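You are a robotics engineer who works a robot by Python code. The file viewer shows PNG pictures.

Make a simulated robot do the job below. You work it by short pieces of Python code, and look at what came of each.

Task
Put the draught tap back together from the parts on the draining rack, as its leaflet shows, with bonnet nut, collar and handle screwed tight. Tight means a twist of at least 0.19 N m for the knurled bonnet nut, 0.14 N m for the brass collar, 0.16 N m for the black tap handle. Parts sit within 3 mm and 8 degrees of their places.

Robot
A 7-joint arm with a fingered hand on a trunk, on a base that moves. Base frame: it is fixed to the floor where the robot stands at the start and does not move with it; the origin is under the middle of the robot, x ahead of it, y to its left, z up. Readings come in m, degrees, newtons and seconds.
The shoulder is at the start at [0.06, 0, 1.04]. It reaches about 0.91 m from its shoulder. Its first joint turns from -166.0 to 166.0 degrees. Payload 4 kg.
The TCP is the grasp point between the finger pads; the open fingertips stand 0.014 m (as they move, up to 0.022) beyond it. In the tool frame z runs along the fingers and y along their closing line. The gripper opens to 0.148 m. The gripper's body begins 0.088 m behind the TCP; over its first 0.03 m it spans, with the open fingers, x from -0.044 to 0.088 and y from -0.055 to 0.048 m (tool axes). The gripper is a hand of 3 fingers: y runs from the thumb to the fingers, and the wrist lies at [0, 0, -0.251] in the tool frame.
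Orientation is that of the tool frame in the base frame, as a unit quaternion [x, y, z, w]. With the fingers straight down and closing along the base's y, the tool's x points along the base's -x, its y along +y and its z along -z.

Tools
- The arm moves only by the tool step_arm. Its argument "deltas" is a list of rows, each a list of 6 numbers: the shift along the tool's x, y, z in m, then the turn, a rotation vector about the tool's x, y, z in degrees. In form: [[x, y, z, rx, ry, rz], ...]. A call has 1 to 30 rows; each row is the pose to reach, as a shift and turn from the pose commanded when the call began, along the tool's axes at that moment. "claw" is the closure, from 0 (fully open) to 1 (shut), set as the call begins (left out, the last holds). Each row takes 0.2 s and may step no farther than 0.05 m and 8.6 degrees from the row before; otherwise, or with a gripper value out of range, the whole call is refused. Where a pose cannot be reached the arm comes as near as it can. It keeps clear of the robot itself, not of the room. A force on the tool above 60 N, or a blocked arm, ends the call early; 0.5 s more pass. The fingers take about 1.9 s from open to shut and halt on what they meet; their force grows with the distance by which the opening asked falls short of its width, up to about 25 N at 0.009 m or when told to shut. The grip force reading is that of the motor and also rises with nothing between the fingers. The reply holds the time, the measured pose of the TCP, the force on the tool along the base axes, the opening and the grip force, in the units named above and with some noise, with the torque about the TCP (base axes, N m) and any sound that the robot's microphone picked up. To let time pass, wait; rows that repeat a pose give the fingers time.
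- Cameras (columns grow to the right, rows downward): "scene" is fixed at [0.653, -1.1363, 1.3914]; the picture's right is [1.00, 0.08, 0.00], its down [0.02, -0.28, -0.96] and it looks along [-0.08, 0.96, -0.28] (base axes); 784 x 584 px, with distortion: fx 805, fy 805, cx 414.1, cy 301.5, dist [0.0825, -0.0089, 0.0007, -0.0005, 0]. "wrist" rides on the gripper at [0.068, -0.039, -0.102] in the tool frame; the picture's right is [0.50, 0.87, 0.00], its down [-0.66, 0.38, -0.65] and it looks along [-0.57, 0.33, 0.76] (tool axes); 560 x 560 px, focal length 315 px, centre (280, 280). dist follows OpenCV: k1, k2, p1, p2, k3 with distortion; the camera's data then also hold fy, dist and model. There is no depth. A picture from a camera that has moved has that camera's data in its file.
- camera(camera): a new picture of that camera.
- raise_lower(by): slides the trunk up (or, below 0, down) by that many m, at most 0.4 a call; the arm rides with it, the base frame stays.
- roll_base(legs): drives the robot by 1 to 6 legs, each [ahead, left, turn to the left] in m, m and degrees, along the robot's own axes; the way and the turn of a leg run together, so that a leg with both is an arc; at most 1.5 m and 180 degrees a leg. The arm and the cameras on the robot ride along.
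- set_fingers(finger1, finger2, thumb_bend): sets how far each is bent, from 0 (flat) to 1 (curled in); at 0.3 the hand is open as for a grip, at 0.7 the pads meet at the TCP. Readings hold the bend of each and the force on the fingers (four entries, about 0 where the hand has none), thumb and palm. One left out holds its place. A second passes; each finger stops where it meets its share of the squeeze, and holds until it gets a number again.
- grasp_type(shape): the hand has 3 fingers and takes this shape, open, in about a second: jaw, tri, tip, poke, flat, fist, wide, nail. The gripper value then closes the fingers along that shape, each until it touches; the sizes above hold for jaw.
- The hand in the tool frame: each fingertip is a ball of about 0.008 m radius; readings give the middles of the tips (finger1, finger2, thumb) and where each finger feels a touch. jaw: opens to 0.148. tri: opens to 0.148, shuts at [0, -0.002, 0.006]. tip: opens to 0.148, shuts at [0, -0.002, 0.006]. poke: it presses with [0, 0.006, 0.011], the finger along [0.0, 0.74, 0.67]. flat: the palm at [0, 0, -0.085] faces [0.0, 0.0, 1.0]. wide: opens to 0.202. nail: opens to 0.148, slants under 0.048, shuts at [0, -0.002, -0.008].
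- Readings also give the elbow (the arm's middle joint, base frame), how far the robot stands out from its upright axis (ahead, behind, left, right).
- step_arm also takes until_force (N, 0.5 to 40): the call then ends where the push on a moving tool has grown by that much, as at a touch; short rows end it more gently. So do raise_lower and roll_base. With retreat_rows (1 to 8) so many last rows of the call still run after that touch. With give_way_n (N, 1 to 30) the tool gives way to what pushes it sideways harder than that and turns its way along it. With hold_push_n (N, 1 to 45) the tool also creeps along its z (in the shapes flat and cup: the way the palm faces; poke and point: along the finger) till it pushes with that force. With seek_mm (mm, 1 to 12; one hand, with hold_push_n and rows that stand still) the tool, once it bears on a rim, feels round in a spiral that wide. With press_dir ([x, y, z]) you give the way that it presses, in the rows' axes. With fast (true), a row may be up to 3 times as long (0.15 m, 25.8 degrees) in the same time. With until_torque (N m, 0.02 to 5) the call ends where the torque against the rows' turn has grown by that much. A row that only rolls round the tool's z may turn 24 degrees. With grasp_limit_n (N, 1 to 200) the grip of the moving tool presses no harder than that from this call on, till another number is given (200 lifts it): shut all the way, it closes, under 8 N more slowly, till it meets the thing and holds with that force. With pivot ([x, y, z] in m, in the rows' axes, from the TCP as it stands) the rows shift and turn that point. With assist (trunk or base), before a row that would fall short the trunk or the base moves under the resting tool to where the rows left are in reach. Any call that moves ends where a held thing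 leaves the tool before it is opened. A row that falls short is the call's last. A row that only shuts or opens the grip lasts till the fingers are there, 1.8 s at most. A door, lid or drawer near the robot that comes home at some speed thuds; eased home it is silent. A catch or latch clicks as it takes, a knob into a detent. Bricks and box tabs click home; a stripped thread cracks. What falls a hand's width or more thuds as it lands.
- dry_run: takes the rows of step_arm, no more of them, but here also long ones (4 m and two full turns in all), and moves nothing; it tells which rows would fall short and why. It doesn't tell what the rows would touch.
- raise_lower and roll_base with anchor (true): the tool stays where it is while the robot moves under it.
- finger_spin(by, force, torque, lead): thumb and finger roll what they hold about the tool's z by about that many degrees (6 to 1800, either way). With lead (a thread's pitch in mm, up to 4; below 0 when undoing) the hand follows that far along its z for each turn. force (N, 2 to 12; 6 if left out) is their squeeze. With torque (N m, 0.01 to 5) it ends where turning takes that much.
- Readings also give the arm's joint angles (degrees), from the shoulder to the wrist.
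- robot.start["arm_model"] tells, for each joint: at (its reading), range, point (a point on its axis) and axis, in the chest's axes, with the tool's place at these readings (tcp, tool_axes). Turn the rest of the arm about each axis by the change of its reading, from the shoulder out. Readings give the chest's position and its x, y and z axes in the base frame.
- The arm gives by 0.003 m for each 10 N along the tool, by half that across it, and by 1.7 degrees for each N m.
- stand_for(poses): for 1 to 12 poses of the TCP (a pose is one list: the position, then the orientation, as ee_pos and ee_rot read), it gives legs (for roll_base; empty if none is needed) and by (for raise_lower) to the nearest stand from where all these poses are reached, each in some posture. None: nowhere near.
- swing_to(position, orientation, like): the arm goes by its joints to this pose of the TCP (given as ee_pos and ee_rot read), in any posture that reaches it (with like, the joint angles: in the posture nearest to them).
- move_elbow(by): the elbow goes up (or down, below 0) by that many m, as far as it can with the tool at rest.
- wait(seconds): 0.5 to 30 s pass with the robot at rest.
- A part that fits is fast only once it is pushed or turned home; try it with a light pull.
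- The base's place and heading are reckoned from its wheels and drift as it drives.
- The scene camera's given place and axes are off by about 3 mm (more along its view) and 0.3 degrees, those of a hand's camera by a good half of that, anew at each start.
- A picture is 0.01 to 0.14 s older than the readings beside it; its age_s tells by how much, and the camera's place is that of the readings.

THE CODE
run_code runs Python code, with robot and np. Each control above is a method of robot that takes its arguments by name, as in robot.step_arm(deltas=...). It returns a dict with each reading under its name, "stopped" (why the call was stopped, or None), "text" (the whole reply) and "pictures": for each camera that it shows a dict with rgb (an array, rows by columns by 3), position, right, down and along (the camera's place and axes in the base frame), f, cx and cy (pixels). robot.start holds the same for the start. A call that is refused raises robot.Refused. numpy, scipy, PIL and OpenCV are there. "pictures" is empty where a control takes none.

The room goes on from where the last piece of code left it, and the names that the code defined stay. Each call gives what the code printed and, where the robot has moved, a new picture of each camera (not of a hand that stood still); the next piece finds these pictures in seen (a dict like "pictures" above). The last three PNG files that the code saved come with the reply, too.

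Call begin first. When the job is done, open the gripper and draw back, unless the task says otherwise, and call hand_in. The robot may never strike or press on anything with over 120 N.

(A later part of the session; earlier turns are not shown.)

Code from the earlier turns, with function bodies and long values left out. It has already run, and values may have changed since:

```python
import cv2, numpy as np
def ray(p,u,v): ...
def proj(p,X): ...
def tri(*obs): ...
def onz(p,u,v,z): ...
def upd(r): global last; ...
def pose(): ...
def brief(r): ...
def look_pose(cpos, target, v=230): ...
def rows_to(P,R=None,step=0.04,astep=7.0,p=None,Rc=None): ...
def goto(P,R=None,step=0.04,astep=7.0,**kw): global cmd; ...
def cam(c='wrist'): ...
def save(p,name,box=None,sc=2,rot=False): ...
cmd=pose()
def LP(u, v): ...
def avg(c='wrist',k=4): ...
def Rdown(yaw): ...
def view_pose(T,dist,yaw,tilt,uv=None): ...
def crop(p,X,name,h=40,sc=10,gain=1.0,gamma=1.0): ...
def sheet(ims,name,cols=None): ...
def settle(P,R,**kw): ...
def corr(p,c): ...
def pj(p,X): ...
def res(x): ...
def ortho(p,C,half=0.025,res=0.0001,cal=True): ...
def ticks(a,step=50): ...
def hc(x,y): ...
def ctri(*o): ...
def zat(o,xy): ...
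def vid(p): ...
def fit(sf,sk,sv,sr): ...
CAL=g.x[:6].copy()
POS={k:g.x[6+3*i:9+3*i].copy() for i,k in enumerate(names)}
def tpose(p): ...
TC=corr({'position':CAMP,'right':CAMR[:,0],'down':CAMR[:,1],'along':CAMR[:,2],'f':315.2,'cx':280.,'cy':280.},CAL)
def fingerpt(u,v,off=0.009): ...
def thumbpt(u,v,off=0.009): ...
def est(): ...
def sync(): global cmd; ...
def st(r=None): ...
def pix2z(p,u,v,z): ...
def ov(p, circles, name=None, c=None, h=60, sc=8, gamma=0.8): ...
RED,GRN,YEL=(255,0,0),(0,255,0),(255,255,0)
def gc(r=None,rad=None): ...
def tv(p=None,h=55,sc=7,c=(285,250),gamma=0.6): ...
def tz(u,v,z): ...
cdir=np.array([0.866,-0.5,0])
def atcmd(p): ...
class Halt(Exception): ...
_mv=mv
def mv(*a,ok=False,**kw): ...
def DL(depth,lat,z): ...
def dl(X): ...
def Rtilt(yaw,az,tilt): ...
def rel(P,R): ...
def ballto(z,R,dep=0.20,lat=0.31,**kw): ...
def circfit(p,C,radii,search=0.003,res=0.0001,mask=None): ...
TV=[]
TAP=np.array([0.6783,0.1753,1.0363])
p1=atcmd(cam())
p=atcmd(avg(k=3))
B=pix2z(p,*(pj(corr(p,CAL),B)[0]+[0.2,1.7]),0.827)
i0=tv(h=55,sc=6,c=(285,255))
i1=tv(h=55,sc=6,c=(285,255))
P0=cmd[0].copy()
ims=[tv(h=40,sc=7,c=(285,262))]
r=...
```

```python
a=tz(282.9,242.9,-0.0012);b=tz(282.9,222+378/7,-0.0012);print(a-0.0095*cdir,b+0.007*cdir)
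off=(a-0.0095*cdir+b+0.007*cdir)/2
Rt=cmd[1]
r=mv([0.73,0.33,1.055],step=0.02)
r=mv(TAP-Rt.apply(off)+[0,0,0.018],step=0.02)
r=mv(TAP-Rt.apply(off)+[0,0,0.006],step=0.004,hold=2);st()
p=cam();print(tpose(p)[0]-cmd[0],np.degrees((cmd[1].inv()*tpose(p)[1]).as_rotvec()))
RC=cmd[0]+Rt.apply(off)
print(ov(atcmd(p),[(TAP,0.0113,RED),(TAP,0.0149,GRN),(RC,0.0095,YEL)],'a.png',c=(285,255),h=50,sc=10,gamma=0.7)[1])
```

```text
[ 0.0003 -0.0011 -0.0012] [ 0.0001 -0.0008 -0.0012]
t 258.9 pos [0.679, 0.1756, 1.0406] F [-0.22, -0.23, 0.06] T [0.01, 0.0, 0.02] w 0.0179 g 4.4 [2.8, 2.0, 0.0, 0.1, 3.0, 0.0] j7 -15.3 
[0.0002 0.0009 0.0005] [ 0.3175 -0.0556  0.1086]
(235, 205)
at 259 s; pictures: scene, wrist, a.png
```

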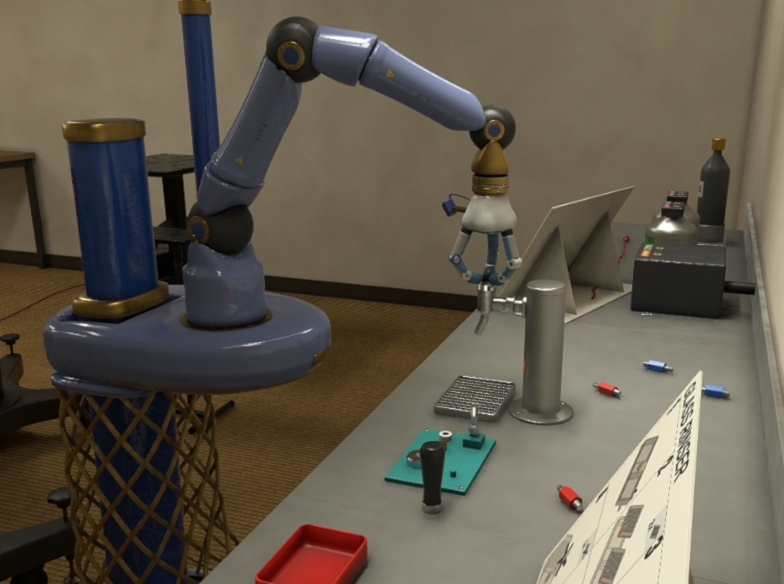

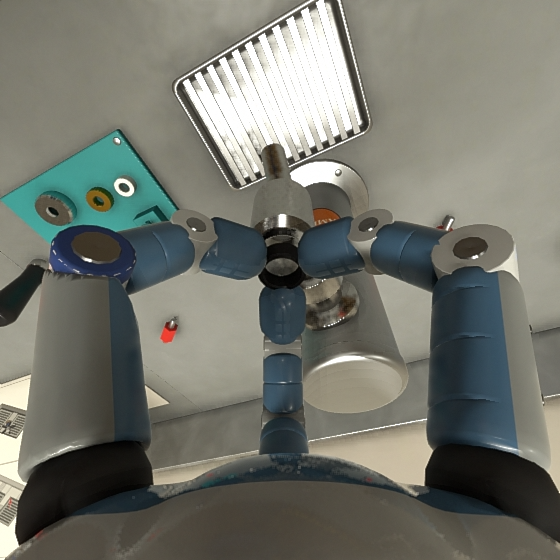

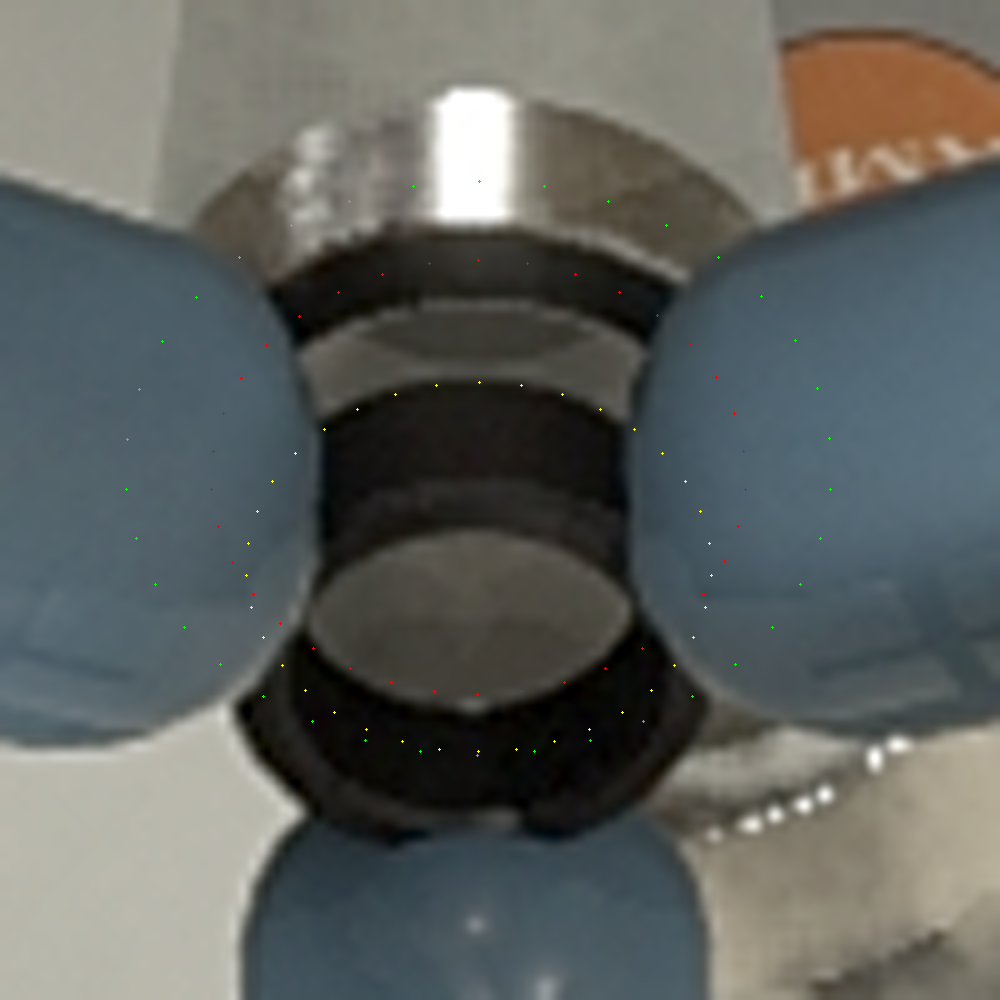

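```python
fw=cmd[1].apply(-cdir);rtv=cmd[1].apply([0.5,0.866,0])
r=mv(d=0.0012*fw+[0,0,-0.001],hold=1)
r=mv(d=[0,0,-0.008],step=0.0007,until_force=1.5,ok=True);st();print(cmd[0])
p=cam()
RC=cmd[0]+cmd[1].apply(off)
print(ov(atcmd(p),[(RC,0.0113,RED),(RC,0.0149,GRN),(RC,0.0095,YEL)],'a.png',c=(285,255),h=50,sc=10,gamma=0.7)[1])
```

```text
STOP stopped in row 7: the force on the tool changed by as much as was asked; the commanded pose now lies on the row's line, as far along as the tool got
t 261.6 pos [0.6796, 0.1769, 1.0366] F [0.0, -0.2, 1.1] T [0.0, -0.01, -0.02] w 0.0182 g 4.7 [4.2, 2.5, 0.0, 0.0, 3.1, 0.0] j7 -15.2 
[0.6799 0.176  1.0372]
(235, 205)
at 262 s; pictures: scene, wrist, a.png
```

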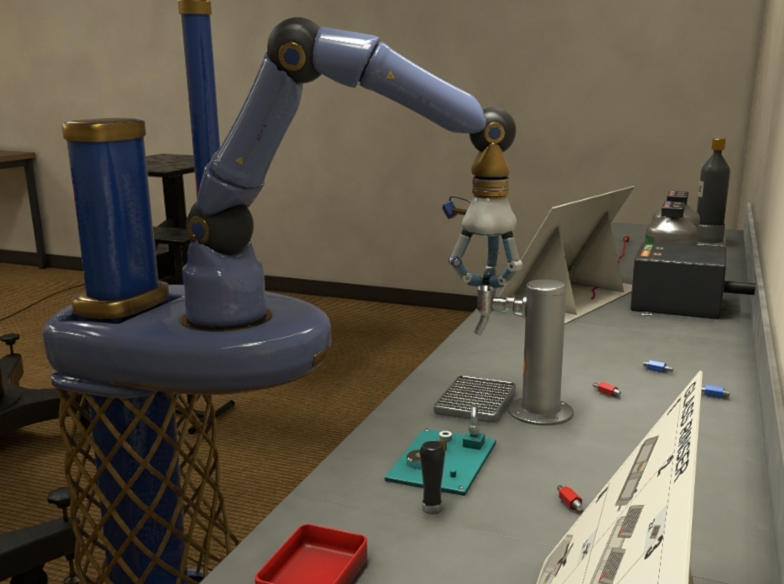

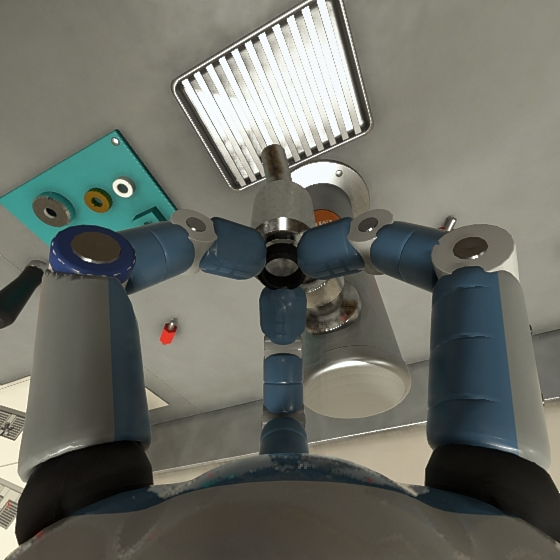

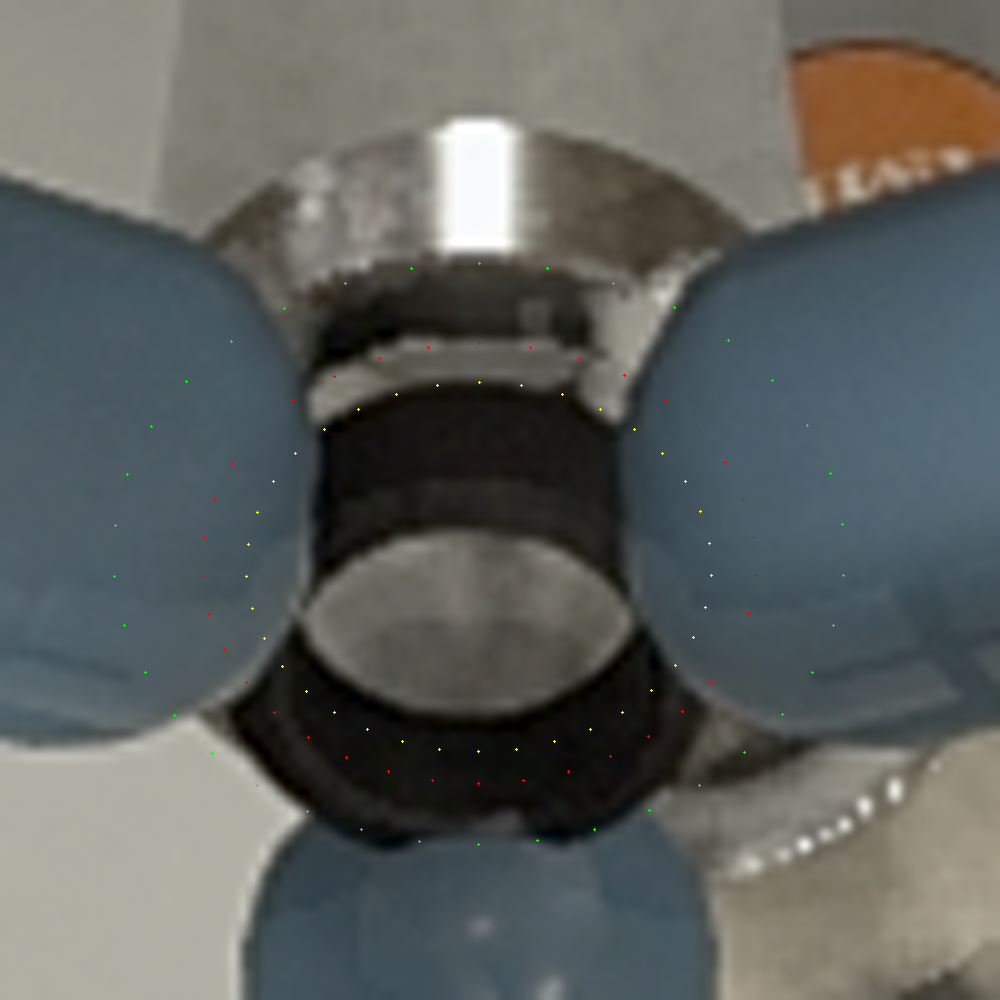

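```python
r=mv(d=0.0003*rtv,hold=2,grasp_limit_n=2,ok=True);st()
r=_mv(hold=4,claw=0.83);st()
r=mv(d=[0,0,0.03],step=0.01,hold=2,claw=0.6);st()
p=cam();i1=tv(p,h=45,sc=7,c=(285,215))
r=mv(d=[0,0,0.04],claw=0.3)
P,R=view_pose(TAP+[0,0,0.001],0.175,-120,15)
r=mv(P,R,hold=3)
p=avg(k=3)
sheet([i1,ov(atcmd(p),[(TAP+[0,0,0.001],0.0113,RED)],None,h=35,sc=9,gamma=0.8)[0]],'a.png')
```

```text
t 262.6 pos [0.6796, 0.1768, 1.0369] F [-0.54, 0.44, 1.35] T [0.0, 0.02, 0.02] w 0.0183 g 2.6 [2.4, 0.9, 0.0, 0.0, 2.6, 0.0] j7 -15.2 
t 264.4 pos [0.6796, 0.1768, 1.0368] F [-0.2, -0.12, 0.88] T [0.0, 0.02, 0.0] w 0.0247 g 0.0 [1.0, 0.0, 0.0, 0.0, 0.0, 0.1] j7 -15.3 
t 265.7 pos [0.6808, 0.1746, 1.0673] F [0.24, 0.19, -0.25] T [0.02, 0.02, -0.01] w 0.0591 g 0.0 [0.0, 0.0, 0.0, 0.0, 0.0, 0.1] j7 -16.2
at 269 s; pictures: scene, wrist, a.png
```

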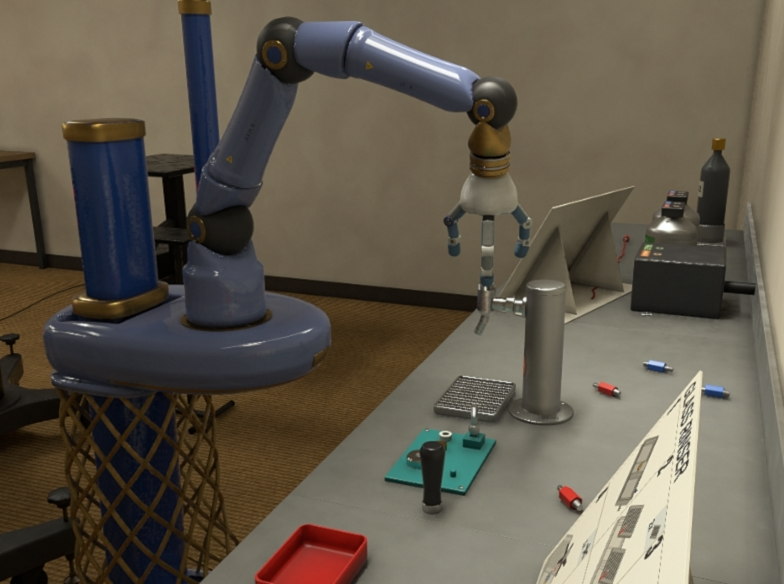

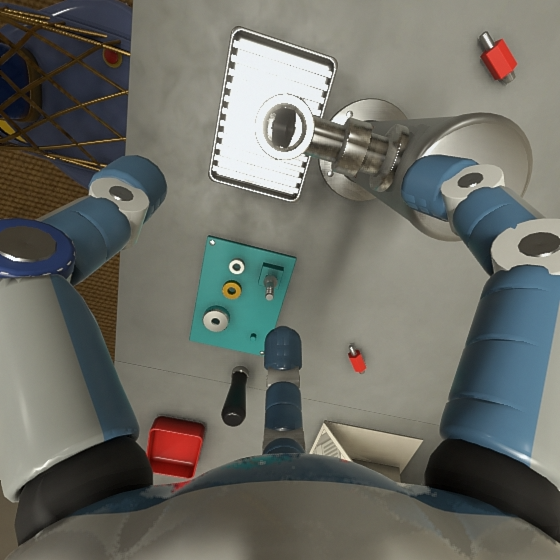

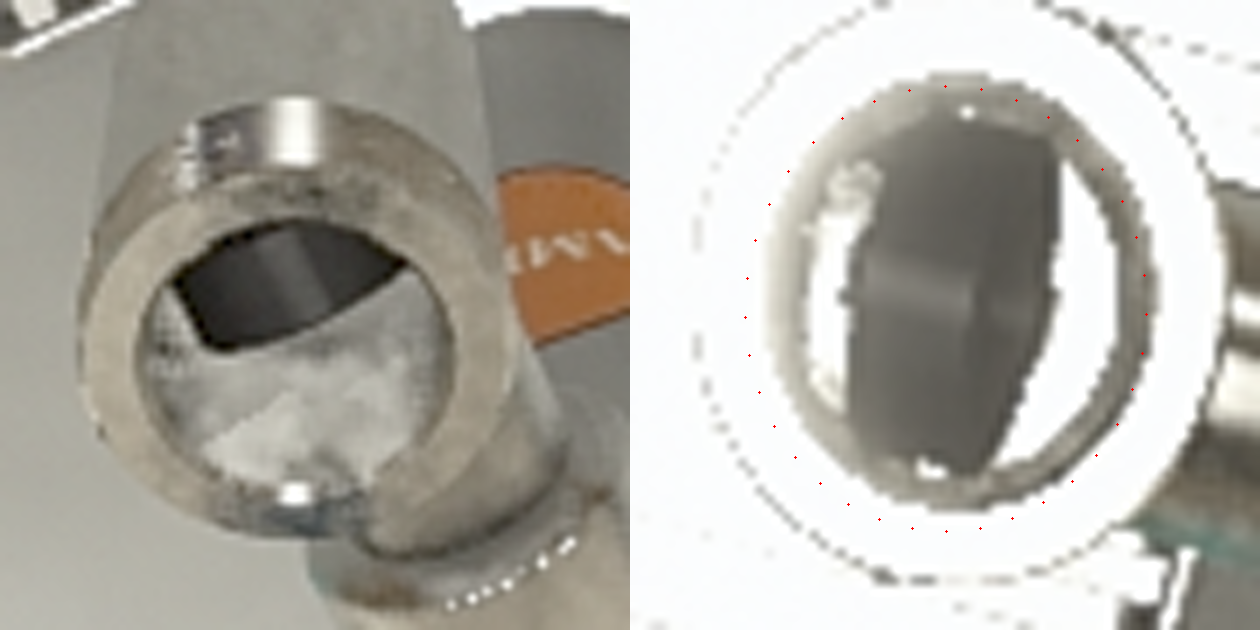

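```python
TAP=np.array([0.6790,0.1755,1.0375])
RV=[atcmd(p)]
r=mv(d=[0,0,0.03])
r=upd(robot.grasp_type(shape='tip'))
for yaw in(-135,-225,-45):
    r=mv(TAP+[0,0,0.075],Rdown(yaw),hold=3)
    RV.append(atcmd(avg(k=3)))
sheet([ticks(ortho(q,TAP,0.018,0.00007),int(0.005/0.00007)) for q in RV],'a.png',2)
for q in RV: print(circfit(q,TAP,[0.0113,0.0149],0.003))
q,c=TV[1];u,v=pj(corr(q,CAL),c)[0]
fwd=Rdown(-110).apply(-cdir)
print('floor',zat((q,u,int(v-40)+237/7),c+0.0104*fwd))
```

```text
[0.6787 0.1761 1.0375]
[0.6785 0.176  1.0375]
[0.6777 0.1764 1.0375]
[0.6795 0.1761 1.0375]
floor [0.6807 0.1649 1.0083]
at 281 s; pictures: scene, wrist, a.png
```

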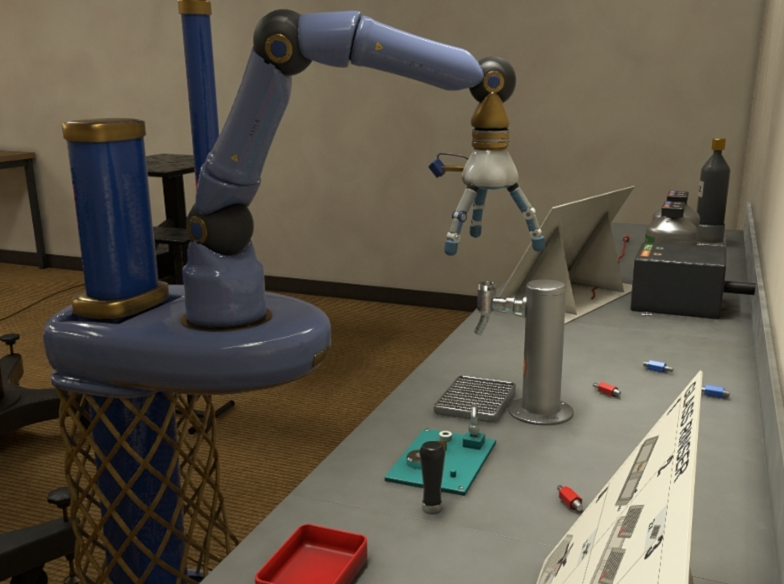

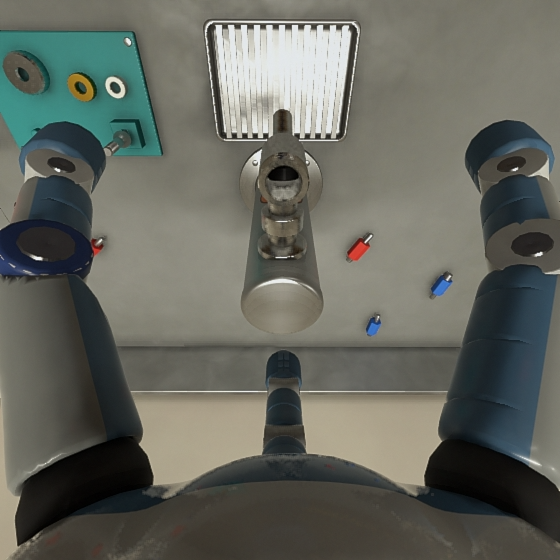

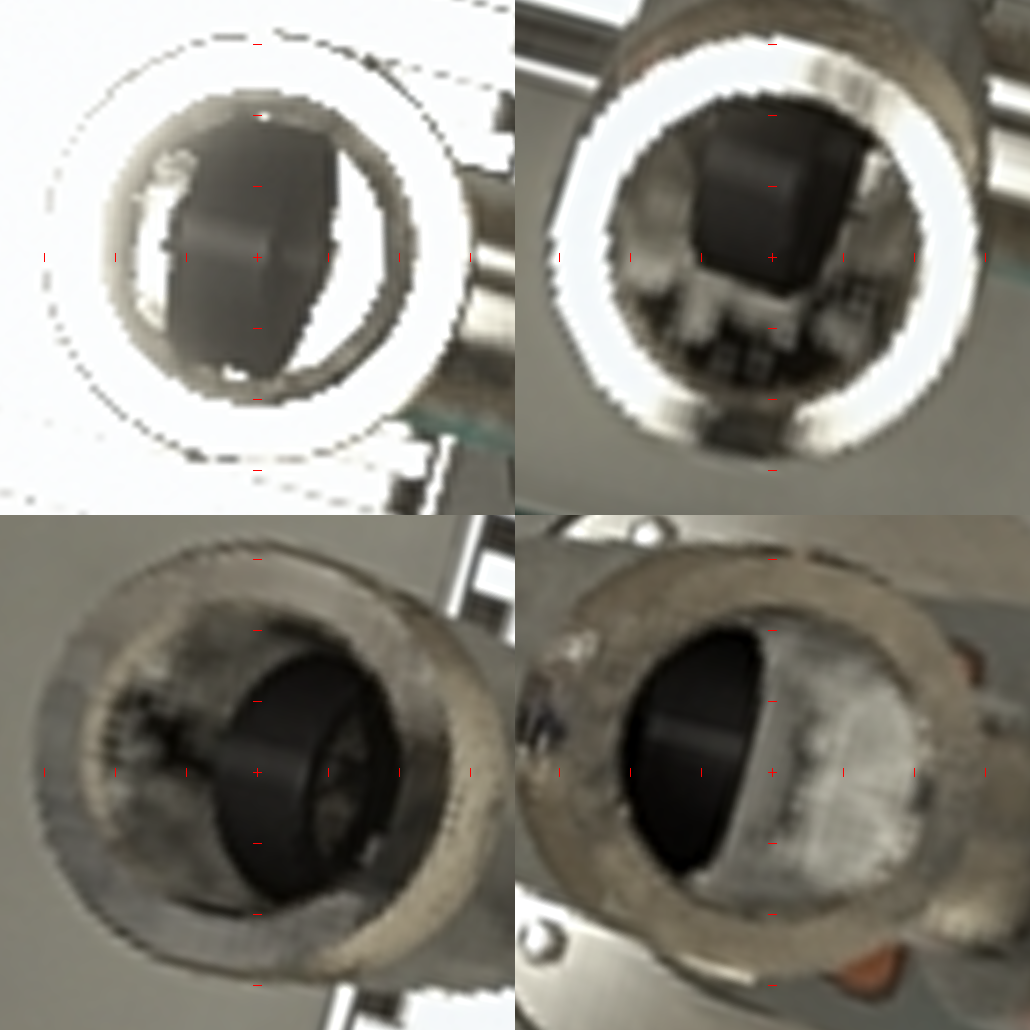

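```python
TAP=np.array([0.6786,0.1761,1.0375])
L=POS['lever']+[-0.001,0.001,0.001]
r=mv([L[0],L[1],1.11],Rdown(-135),claw=0.75)
LV=[]
r=mv([L[0],L[1],0.925],step=0.025,hold=3);st();LV.append(atcmd(avg(k=3)))
r=mv([L[0],L[1],0.925],Rdown(-45),hold=3);st();LV.append(atcmd(avg(k=3)))
ims=[]
for q in LV:
    I,o=ov(q,[(L,0.004,RED),(L-[0,0,0.0405],0.00875,GRN)],None,c=(285,200),h=50,sc=8,gamma=0.7);ims.append(I);print(o)
sheet(ims,'a.png')
```

```text
t 286.3 pos [0.6632, -0.0019, 0.9241] F [0.15, 0.01, -0.41] T [0.0, -0.05, -0.03] w 0.0376 g 0.0 [0.0, 0.1, 0.0, 0.0, 0.0, 0.1] j7 24.0 
t 289.6 pos [0.6631, -0.0019, 0.9245] F [-0.26, 0.16, 0.35] T [0.02, 0.0, -0.01] w 0.0376 g 0.0 [0.1, 0.1, 0.0, 0.0, 0.0, 0.1] j7 -53.4 
(235, 150)
(235, 150)
at 290 s; pictures: scene, wrist, a.png
```

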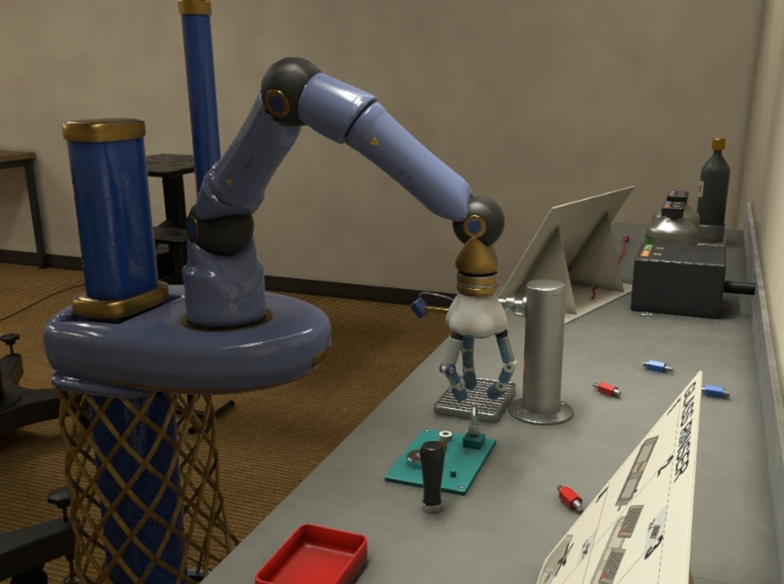

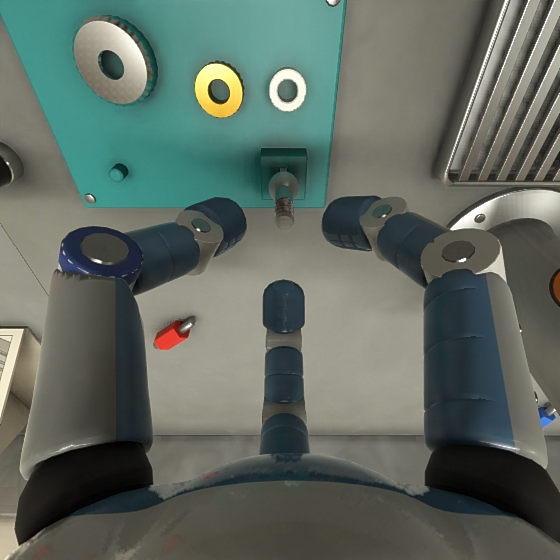

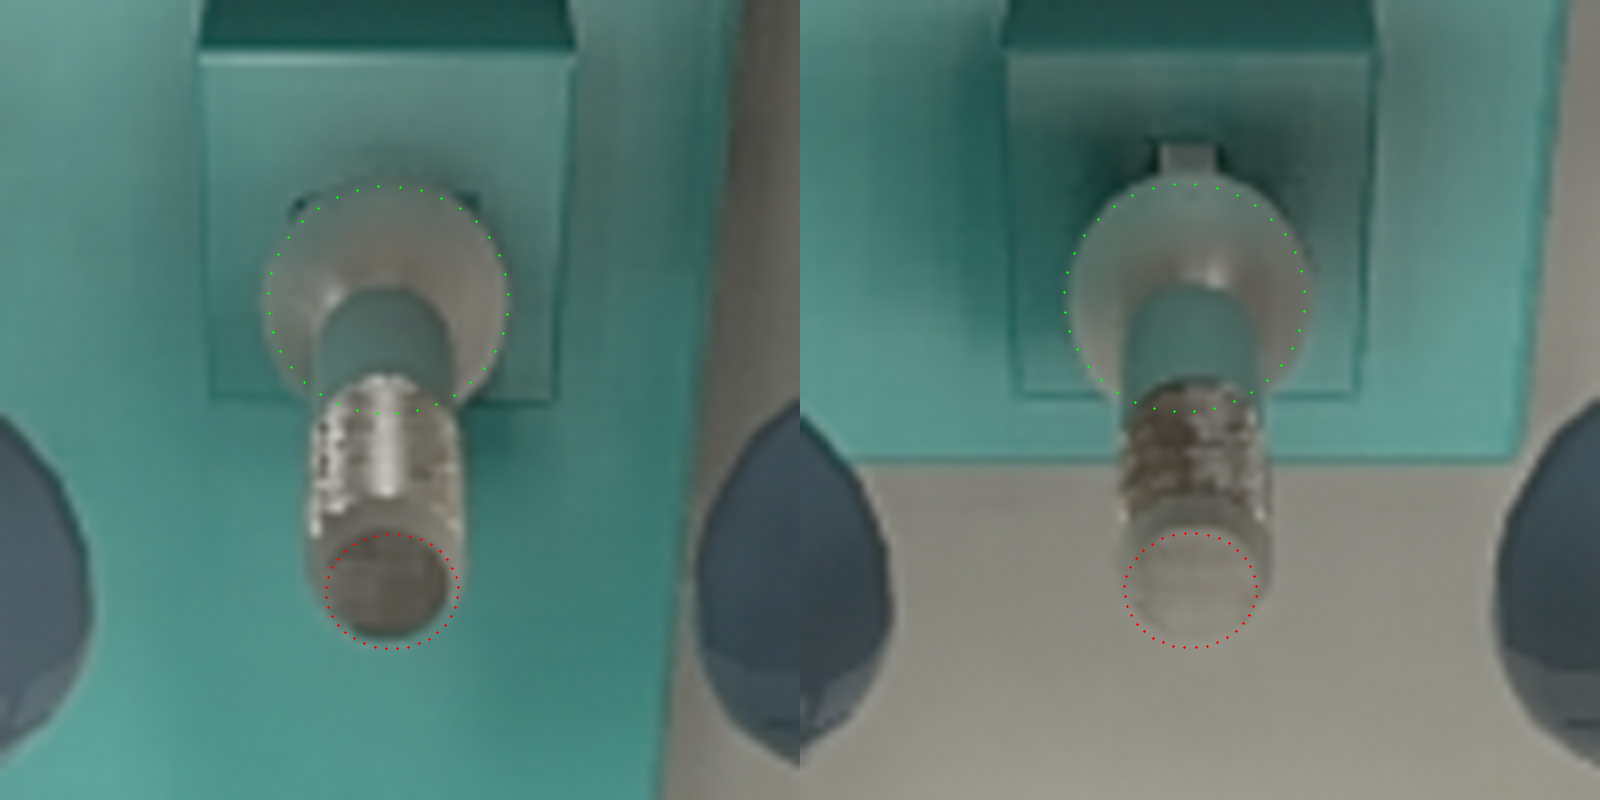

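```python
L,e=ctri((LV[0],235+387/8,150+584/8),(LV[1],235+394/8,150+580/8));print(L,e)
r=mv([L[0],L[1],0.891],claw=0.87,step=0.008,hold=3,grasp_limit_n=3);st()
i0=tv(h=60,sc=5,c=(285,230))
r=mv(hold=4,claw=1.0,grasp_limit_n=3);st();print(r['fingertips'],gc())
i1=tv(h=60,sc=5,c=(285,230))
r=mv(hold=4,grasp_limit_n=12);st();print(r['fingertips'],gc())
i2=tv(h=60,sc=5,c=(285,230))
sheet([i0,i1,i2],'a.png')
```

```text
[ 0.6626 -0.001   0.894 ] [0.0, 0.0]
t 291.3 pos [0.6628, -0.002, 0.8915] F [-0.1, -0.15, 0.05] T [-0.03, 0.01, 0.02] w 0.0178 g 0.0 [0.0, 0.0, 0.1, 0.0, 0.0, 0.0] j7 -51.1 
t 293.1 pos [0.6629, -0.0021, 0.8915] F [-0.06, -0.06, 0.49] T [0.02, 0.01, -0.01] w 0.0045 g 3.6 [3.0, 3.0, 0.1, 0.0, 2.6, 0.1] j7 -51.1 
[[0.0114, 0.0059, 0.0062], [-0.0103, 0.0053, 0.0059], [-0.0003, -0.0102, 0.0063]] (array([0.0007, 0.0014, 0.0061]), np.float64(0.011639299456396966))
t 294.2 pos [0.6629, -0.0021, 0.8915] F [-0.02, -0.19, -0.1] T [-0.01, 0.03, -0.02] w 0.0052 g 11.3 [11.0, 10.2, 0.1, 0.1, 9.7, 0.1] j7 -51.1 
[[0.0098, 0.0062, 0.005], [-0.0095, 0.0049, 0.0059], [0.0001, -0.0078, 0.0049]] (array([0.0004, 0.0024, 0.0053]), np.float64(0.010181079234271253))
at 294 s; pictures: scene, wrist, a.png
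```

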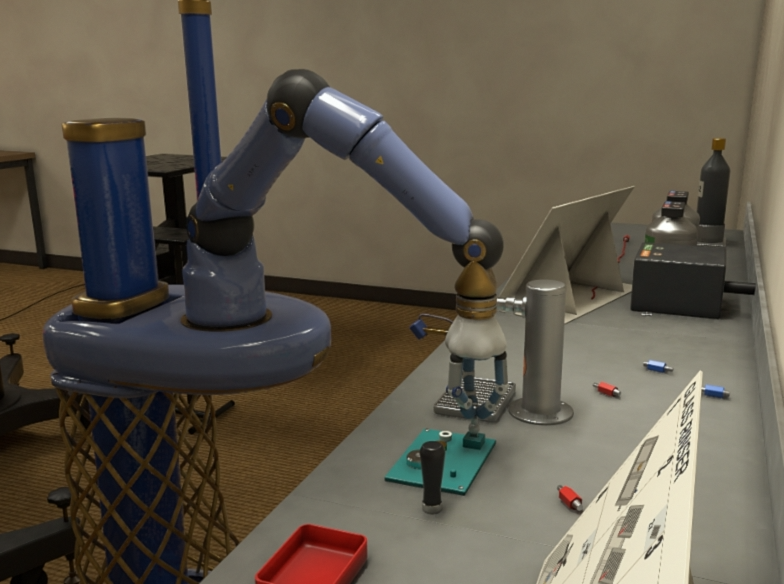

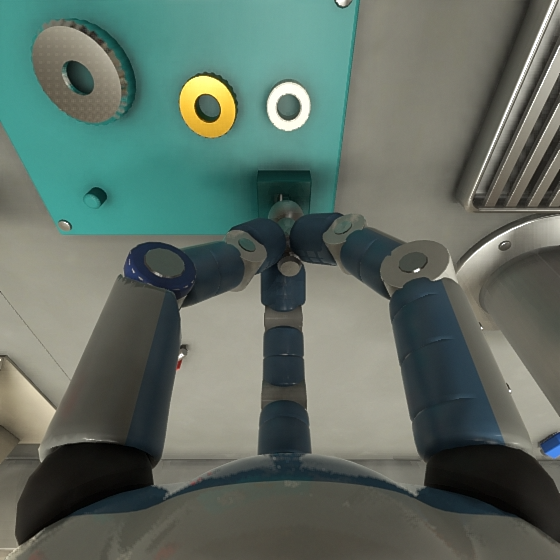

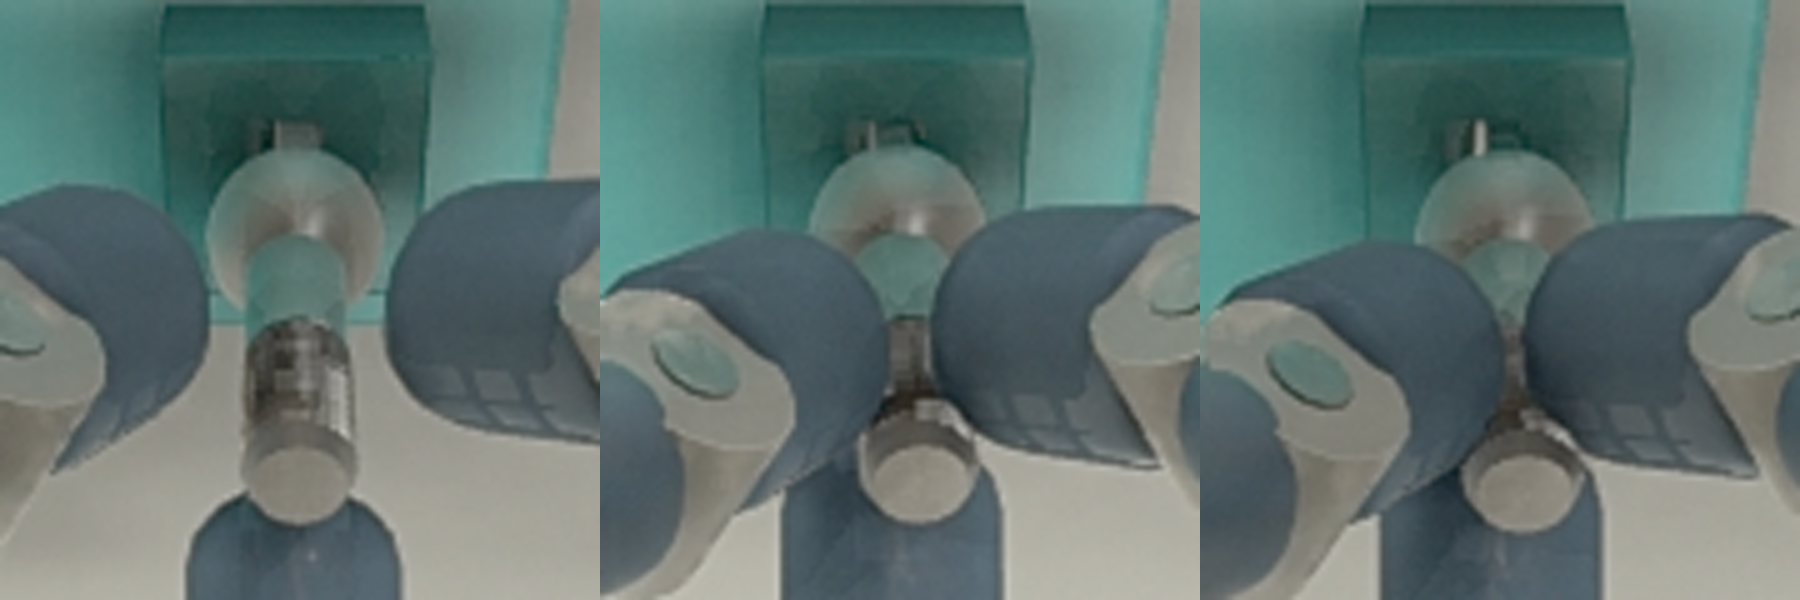

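```python
rtv=cmd[1].apply([0.5,0.866,0]);fw=cmd[1].apply(-cdir)
r=mv(d=-0.0017*rtv-0.0005*fw,step=0.0006,hold=2);st()
i0=tv(h=60,sc=5,c=(285,230))
ZG=cmd[0][2]
r=mv(d=[0,0,0.02],step=0.003,hold=1,until_force=5);st()
r=mv(d=[0,0,0.03],step=0.01,hold=3);st();print(gc())
p=avg(k=3)
sheet([i0,tv(p,h=60,sc=5,c=(285,230)),crop(avg('scene'),cmd[0]+[-0.015,0,-0.025],None,h=30,sc=10,gamma=0.7)[0]],'a.png')
```

```text
t 295.3 pos [0.6613, -0.002, 0.8894] F [-0.02, 0.63, 0.12] T [0.01, 0.0, 0.0] w 0.0053 g 11.6 [11.4, 10.6, 0.0, 0.1, 9.5, 0.1] j7 -51.3 
t 297.2 pos [0.6624, -0.0033, 0.9115] F [-0.4, -0.3, 0.0] T [-0.03, 0.0, 0.01] w 0.005 g 11.8 [11.9, 11.4, 0.0, 0.1, 9.5, 0.0] j7 -52.2 
t 298.7 pos [0.6618, -0.0023, 0.9402] F [-0.04, -0.1, -0.18] T [0.02, 0.01, -0.05] w 0.0052 g 11.4 [12.3, 11.7, 0.0, 0.0, 8.9, 0.0] j7 -53.5 
(array([0.0007, 0.0021, 0.0049]), np.float64(0.00993516256907175))
at 299 s; pictures: scene, wrist, a.png
```

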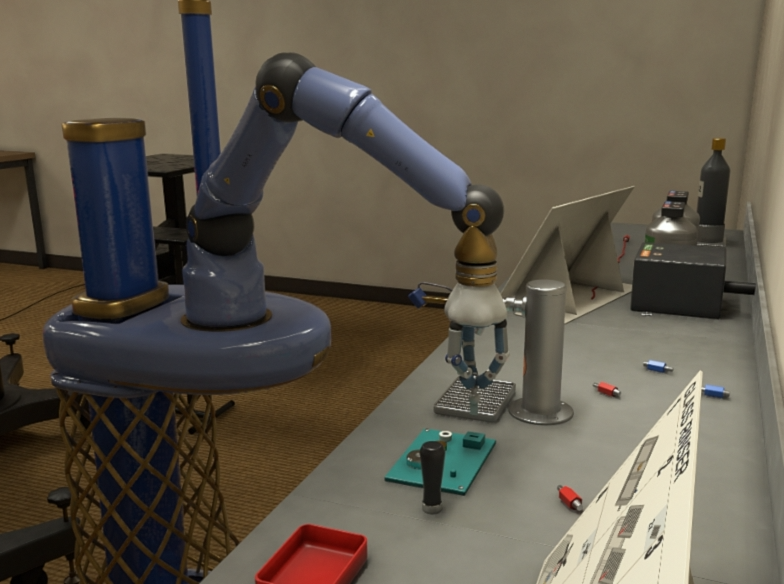

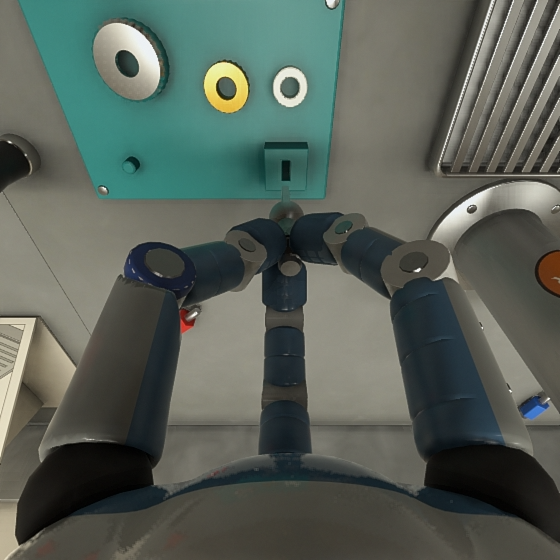

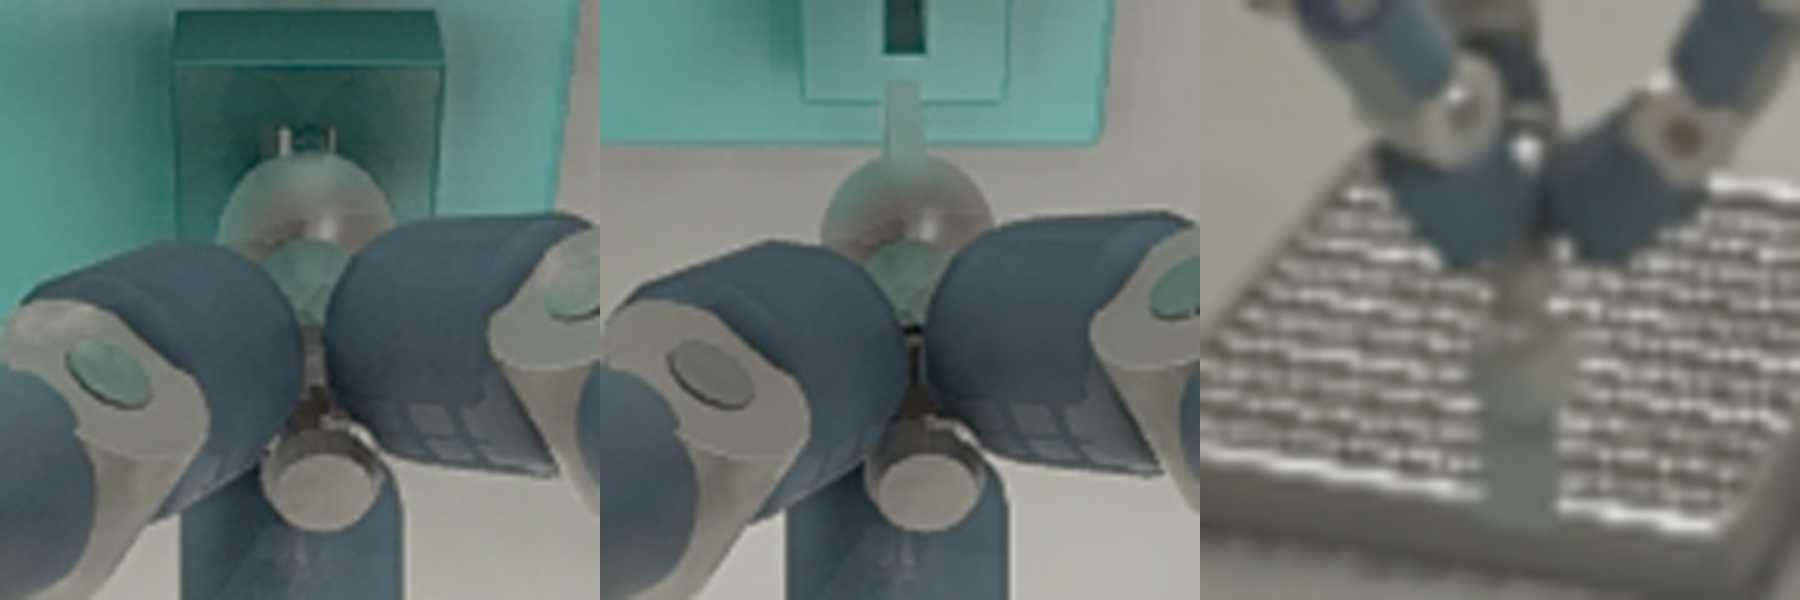

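```python
top=tz(289.8,268.4,-0.003);tg=tz(285.4,186.4,0.0632)
# ball from its upper silhouette point
o,d=ray(TC,286.5,170+156/5)
def balld(c): return np.linalg.norm(np.cross(c-o,d))
ss=np.linspace(-0.005,0.005,201);base=tz(286.6,217,0.0375);base-=cdir*(base@cdir)
bc=base+cdir*ss[np.argmin([abs(balld(base+cdir*s_)-0.009) for s_ in ss])]
rv=np.array([0.5,0.866,0])
for nm,X in[('top',top),('ball',bc),('tang front',tg)]: print(nm,round(X@rv*1000,1),round(X@cdir*1000,1),X[2])
axis=(bc-top)/np.linalg.norm(bc-top);TG=top+axis*0.0662;print(TG,TG@rv,TG@cdir,np.degrees(np.arccos(axis[2])))
r=mv([0.66,0.0,1.125],step=0.02);st()
r=mv([TAP[0],TAP[1],1.125],Rdown(-133),step=0.02,hold=2);st()
p=avg(k=3)
sheet([tv(p,h=60,sc=6,c=(285,210)),crop(avg('scene'),cmd[0]+[-0.015,0,-0.045],None,h=40,sc=9,gamma=0.7)[0]],'a.png')
```

```text
top 2.1 -0.9 -0.0030000000000000027
ball 1.4 -1.7 0.037500000000000006
tang front 1.1 4.3 0.0632
[-0.0014  0.002   0.0632] 0.0010277053502625766 -0.0021799262785039486 1.4159516106482721
t 301.1 pos [0.6585, 0.0012, 1.1244] F [-0.6, 0.5, -0.7] T [0.01, 0.0, -0.01] w 0.0049 g 12.0 [12.6, 12.1, 0.0, 0.0, 8.5, 0.0] j7 -59.8 
t 304.1 pos [0.6779, 0.1754, 1.1248] F [-0.37, 0.72, -0.81] T [-0.01, 0.01, 0.02] w 0.0049 g 11.9 [13.2, 12.1, 0.0, 0.0, 7.8, 0.0] j7 44.4
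at 304 s; pictures: scene, wrist, a.png
```

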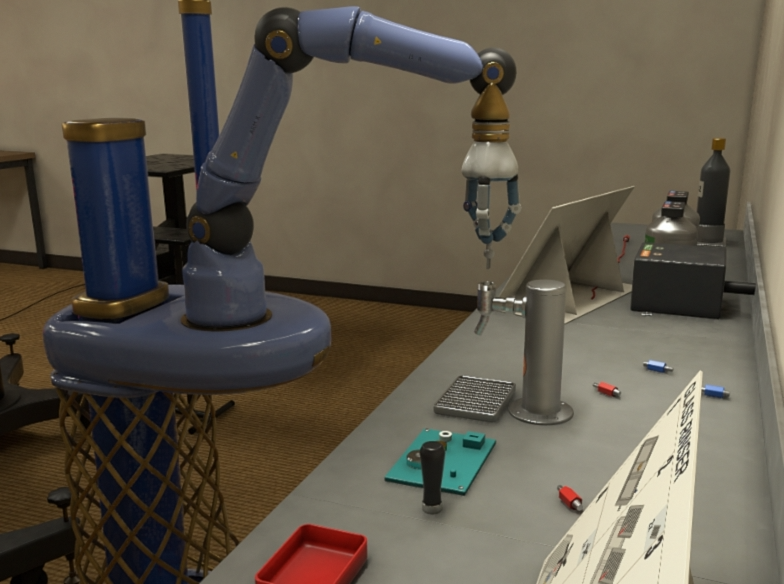

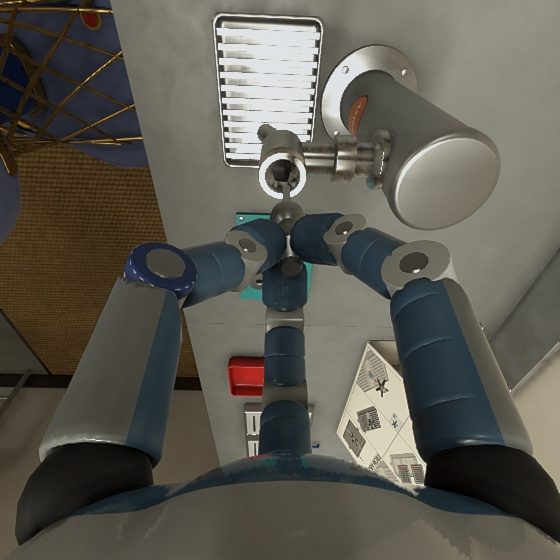

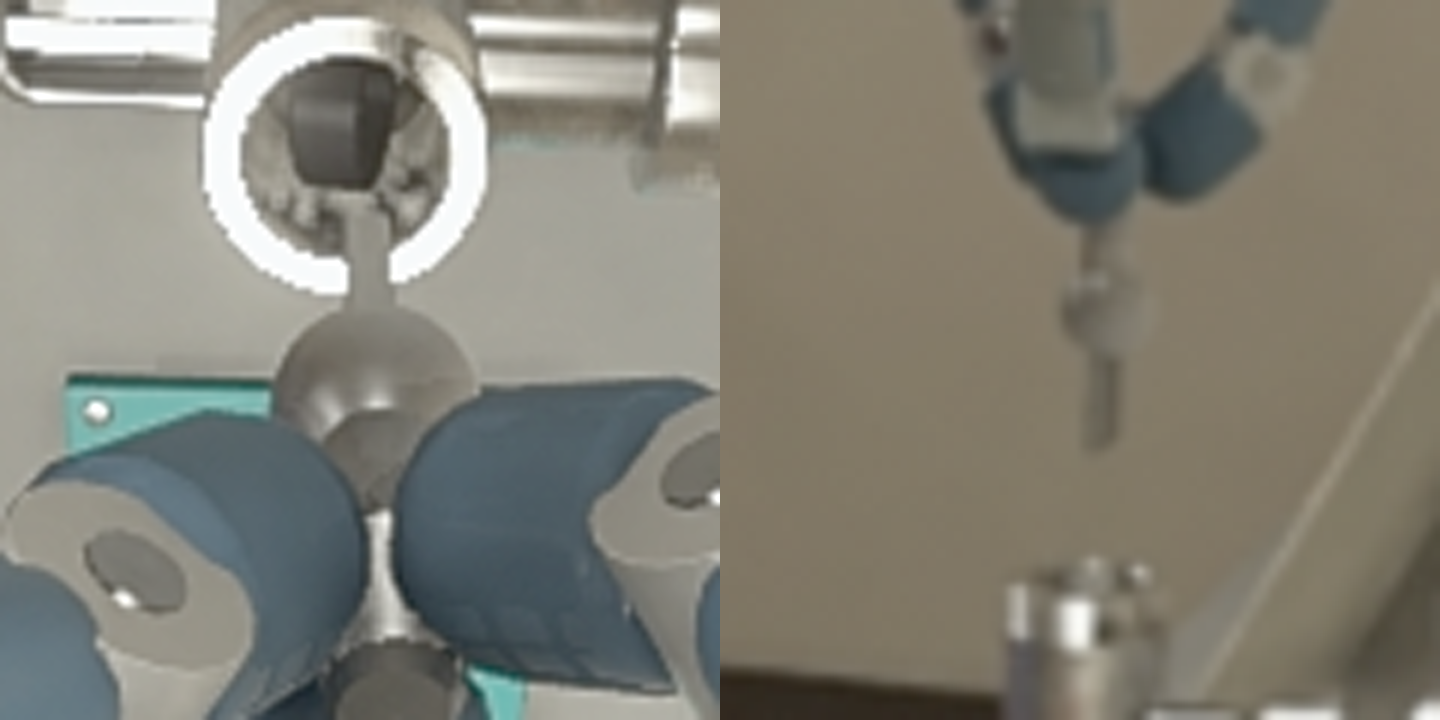

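```python
TG=0.0011*rv-0.0019*cdir+[0,0,0.0637]
Rs=Rdown(-133);rtv=Rs.apply(rv);fw=Rs.apply(-cdir)
def tang(x,y,z,R=None,**kw):
    R=R or Rs
    return mv(TAP+x*R.apply(rv)+y*R.apply(-cdir)+[0,0,z]-R.apply(TG),R,**kw)
r=tang(0.0048,0,0.002,step=0.008,hold=3);st()
p=avg(k=3);q=atcmd(p);print(circfit(q,TAP,[0.0113,0.0149],0.003,mask=lambda t:np.cos(t-np.radians(77))>-0.5),tpose(p)[0]-cmd[0])
I,o=ov(q,[(TAP,0.0113,RED),(TAP,0.0149,GRN),(cmd[0]+Rs.apply(TG),0.006,YEL)],None,c=(280,195),h=40,sc=9,gamma=0.7);print(o)
sheet([I,crop(avg('scene'),TAP+[-0.015,0,0.01],None,h=30,sc=12,gamma=0.7)[0]],'a.png')
```

```text
t 305.4 pos [0.682, 0.1765, 1.1032] F [-0.03, 0.09, -0.86] T [0.05, 0.0, -0.02] w 0.0049 g 12.6 [13.5, 12.4, 0.0, 0.1, 7.7, 0.1] j7 44.8 
[0.6785 0.176  1.0375] [ 0.0004 -0.0003 -0.0005]
(240, 155)
at 305 s; pictures: scene, wrist, a.png
```

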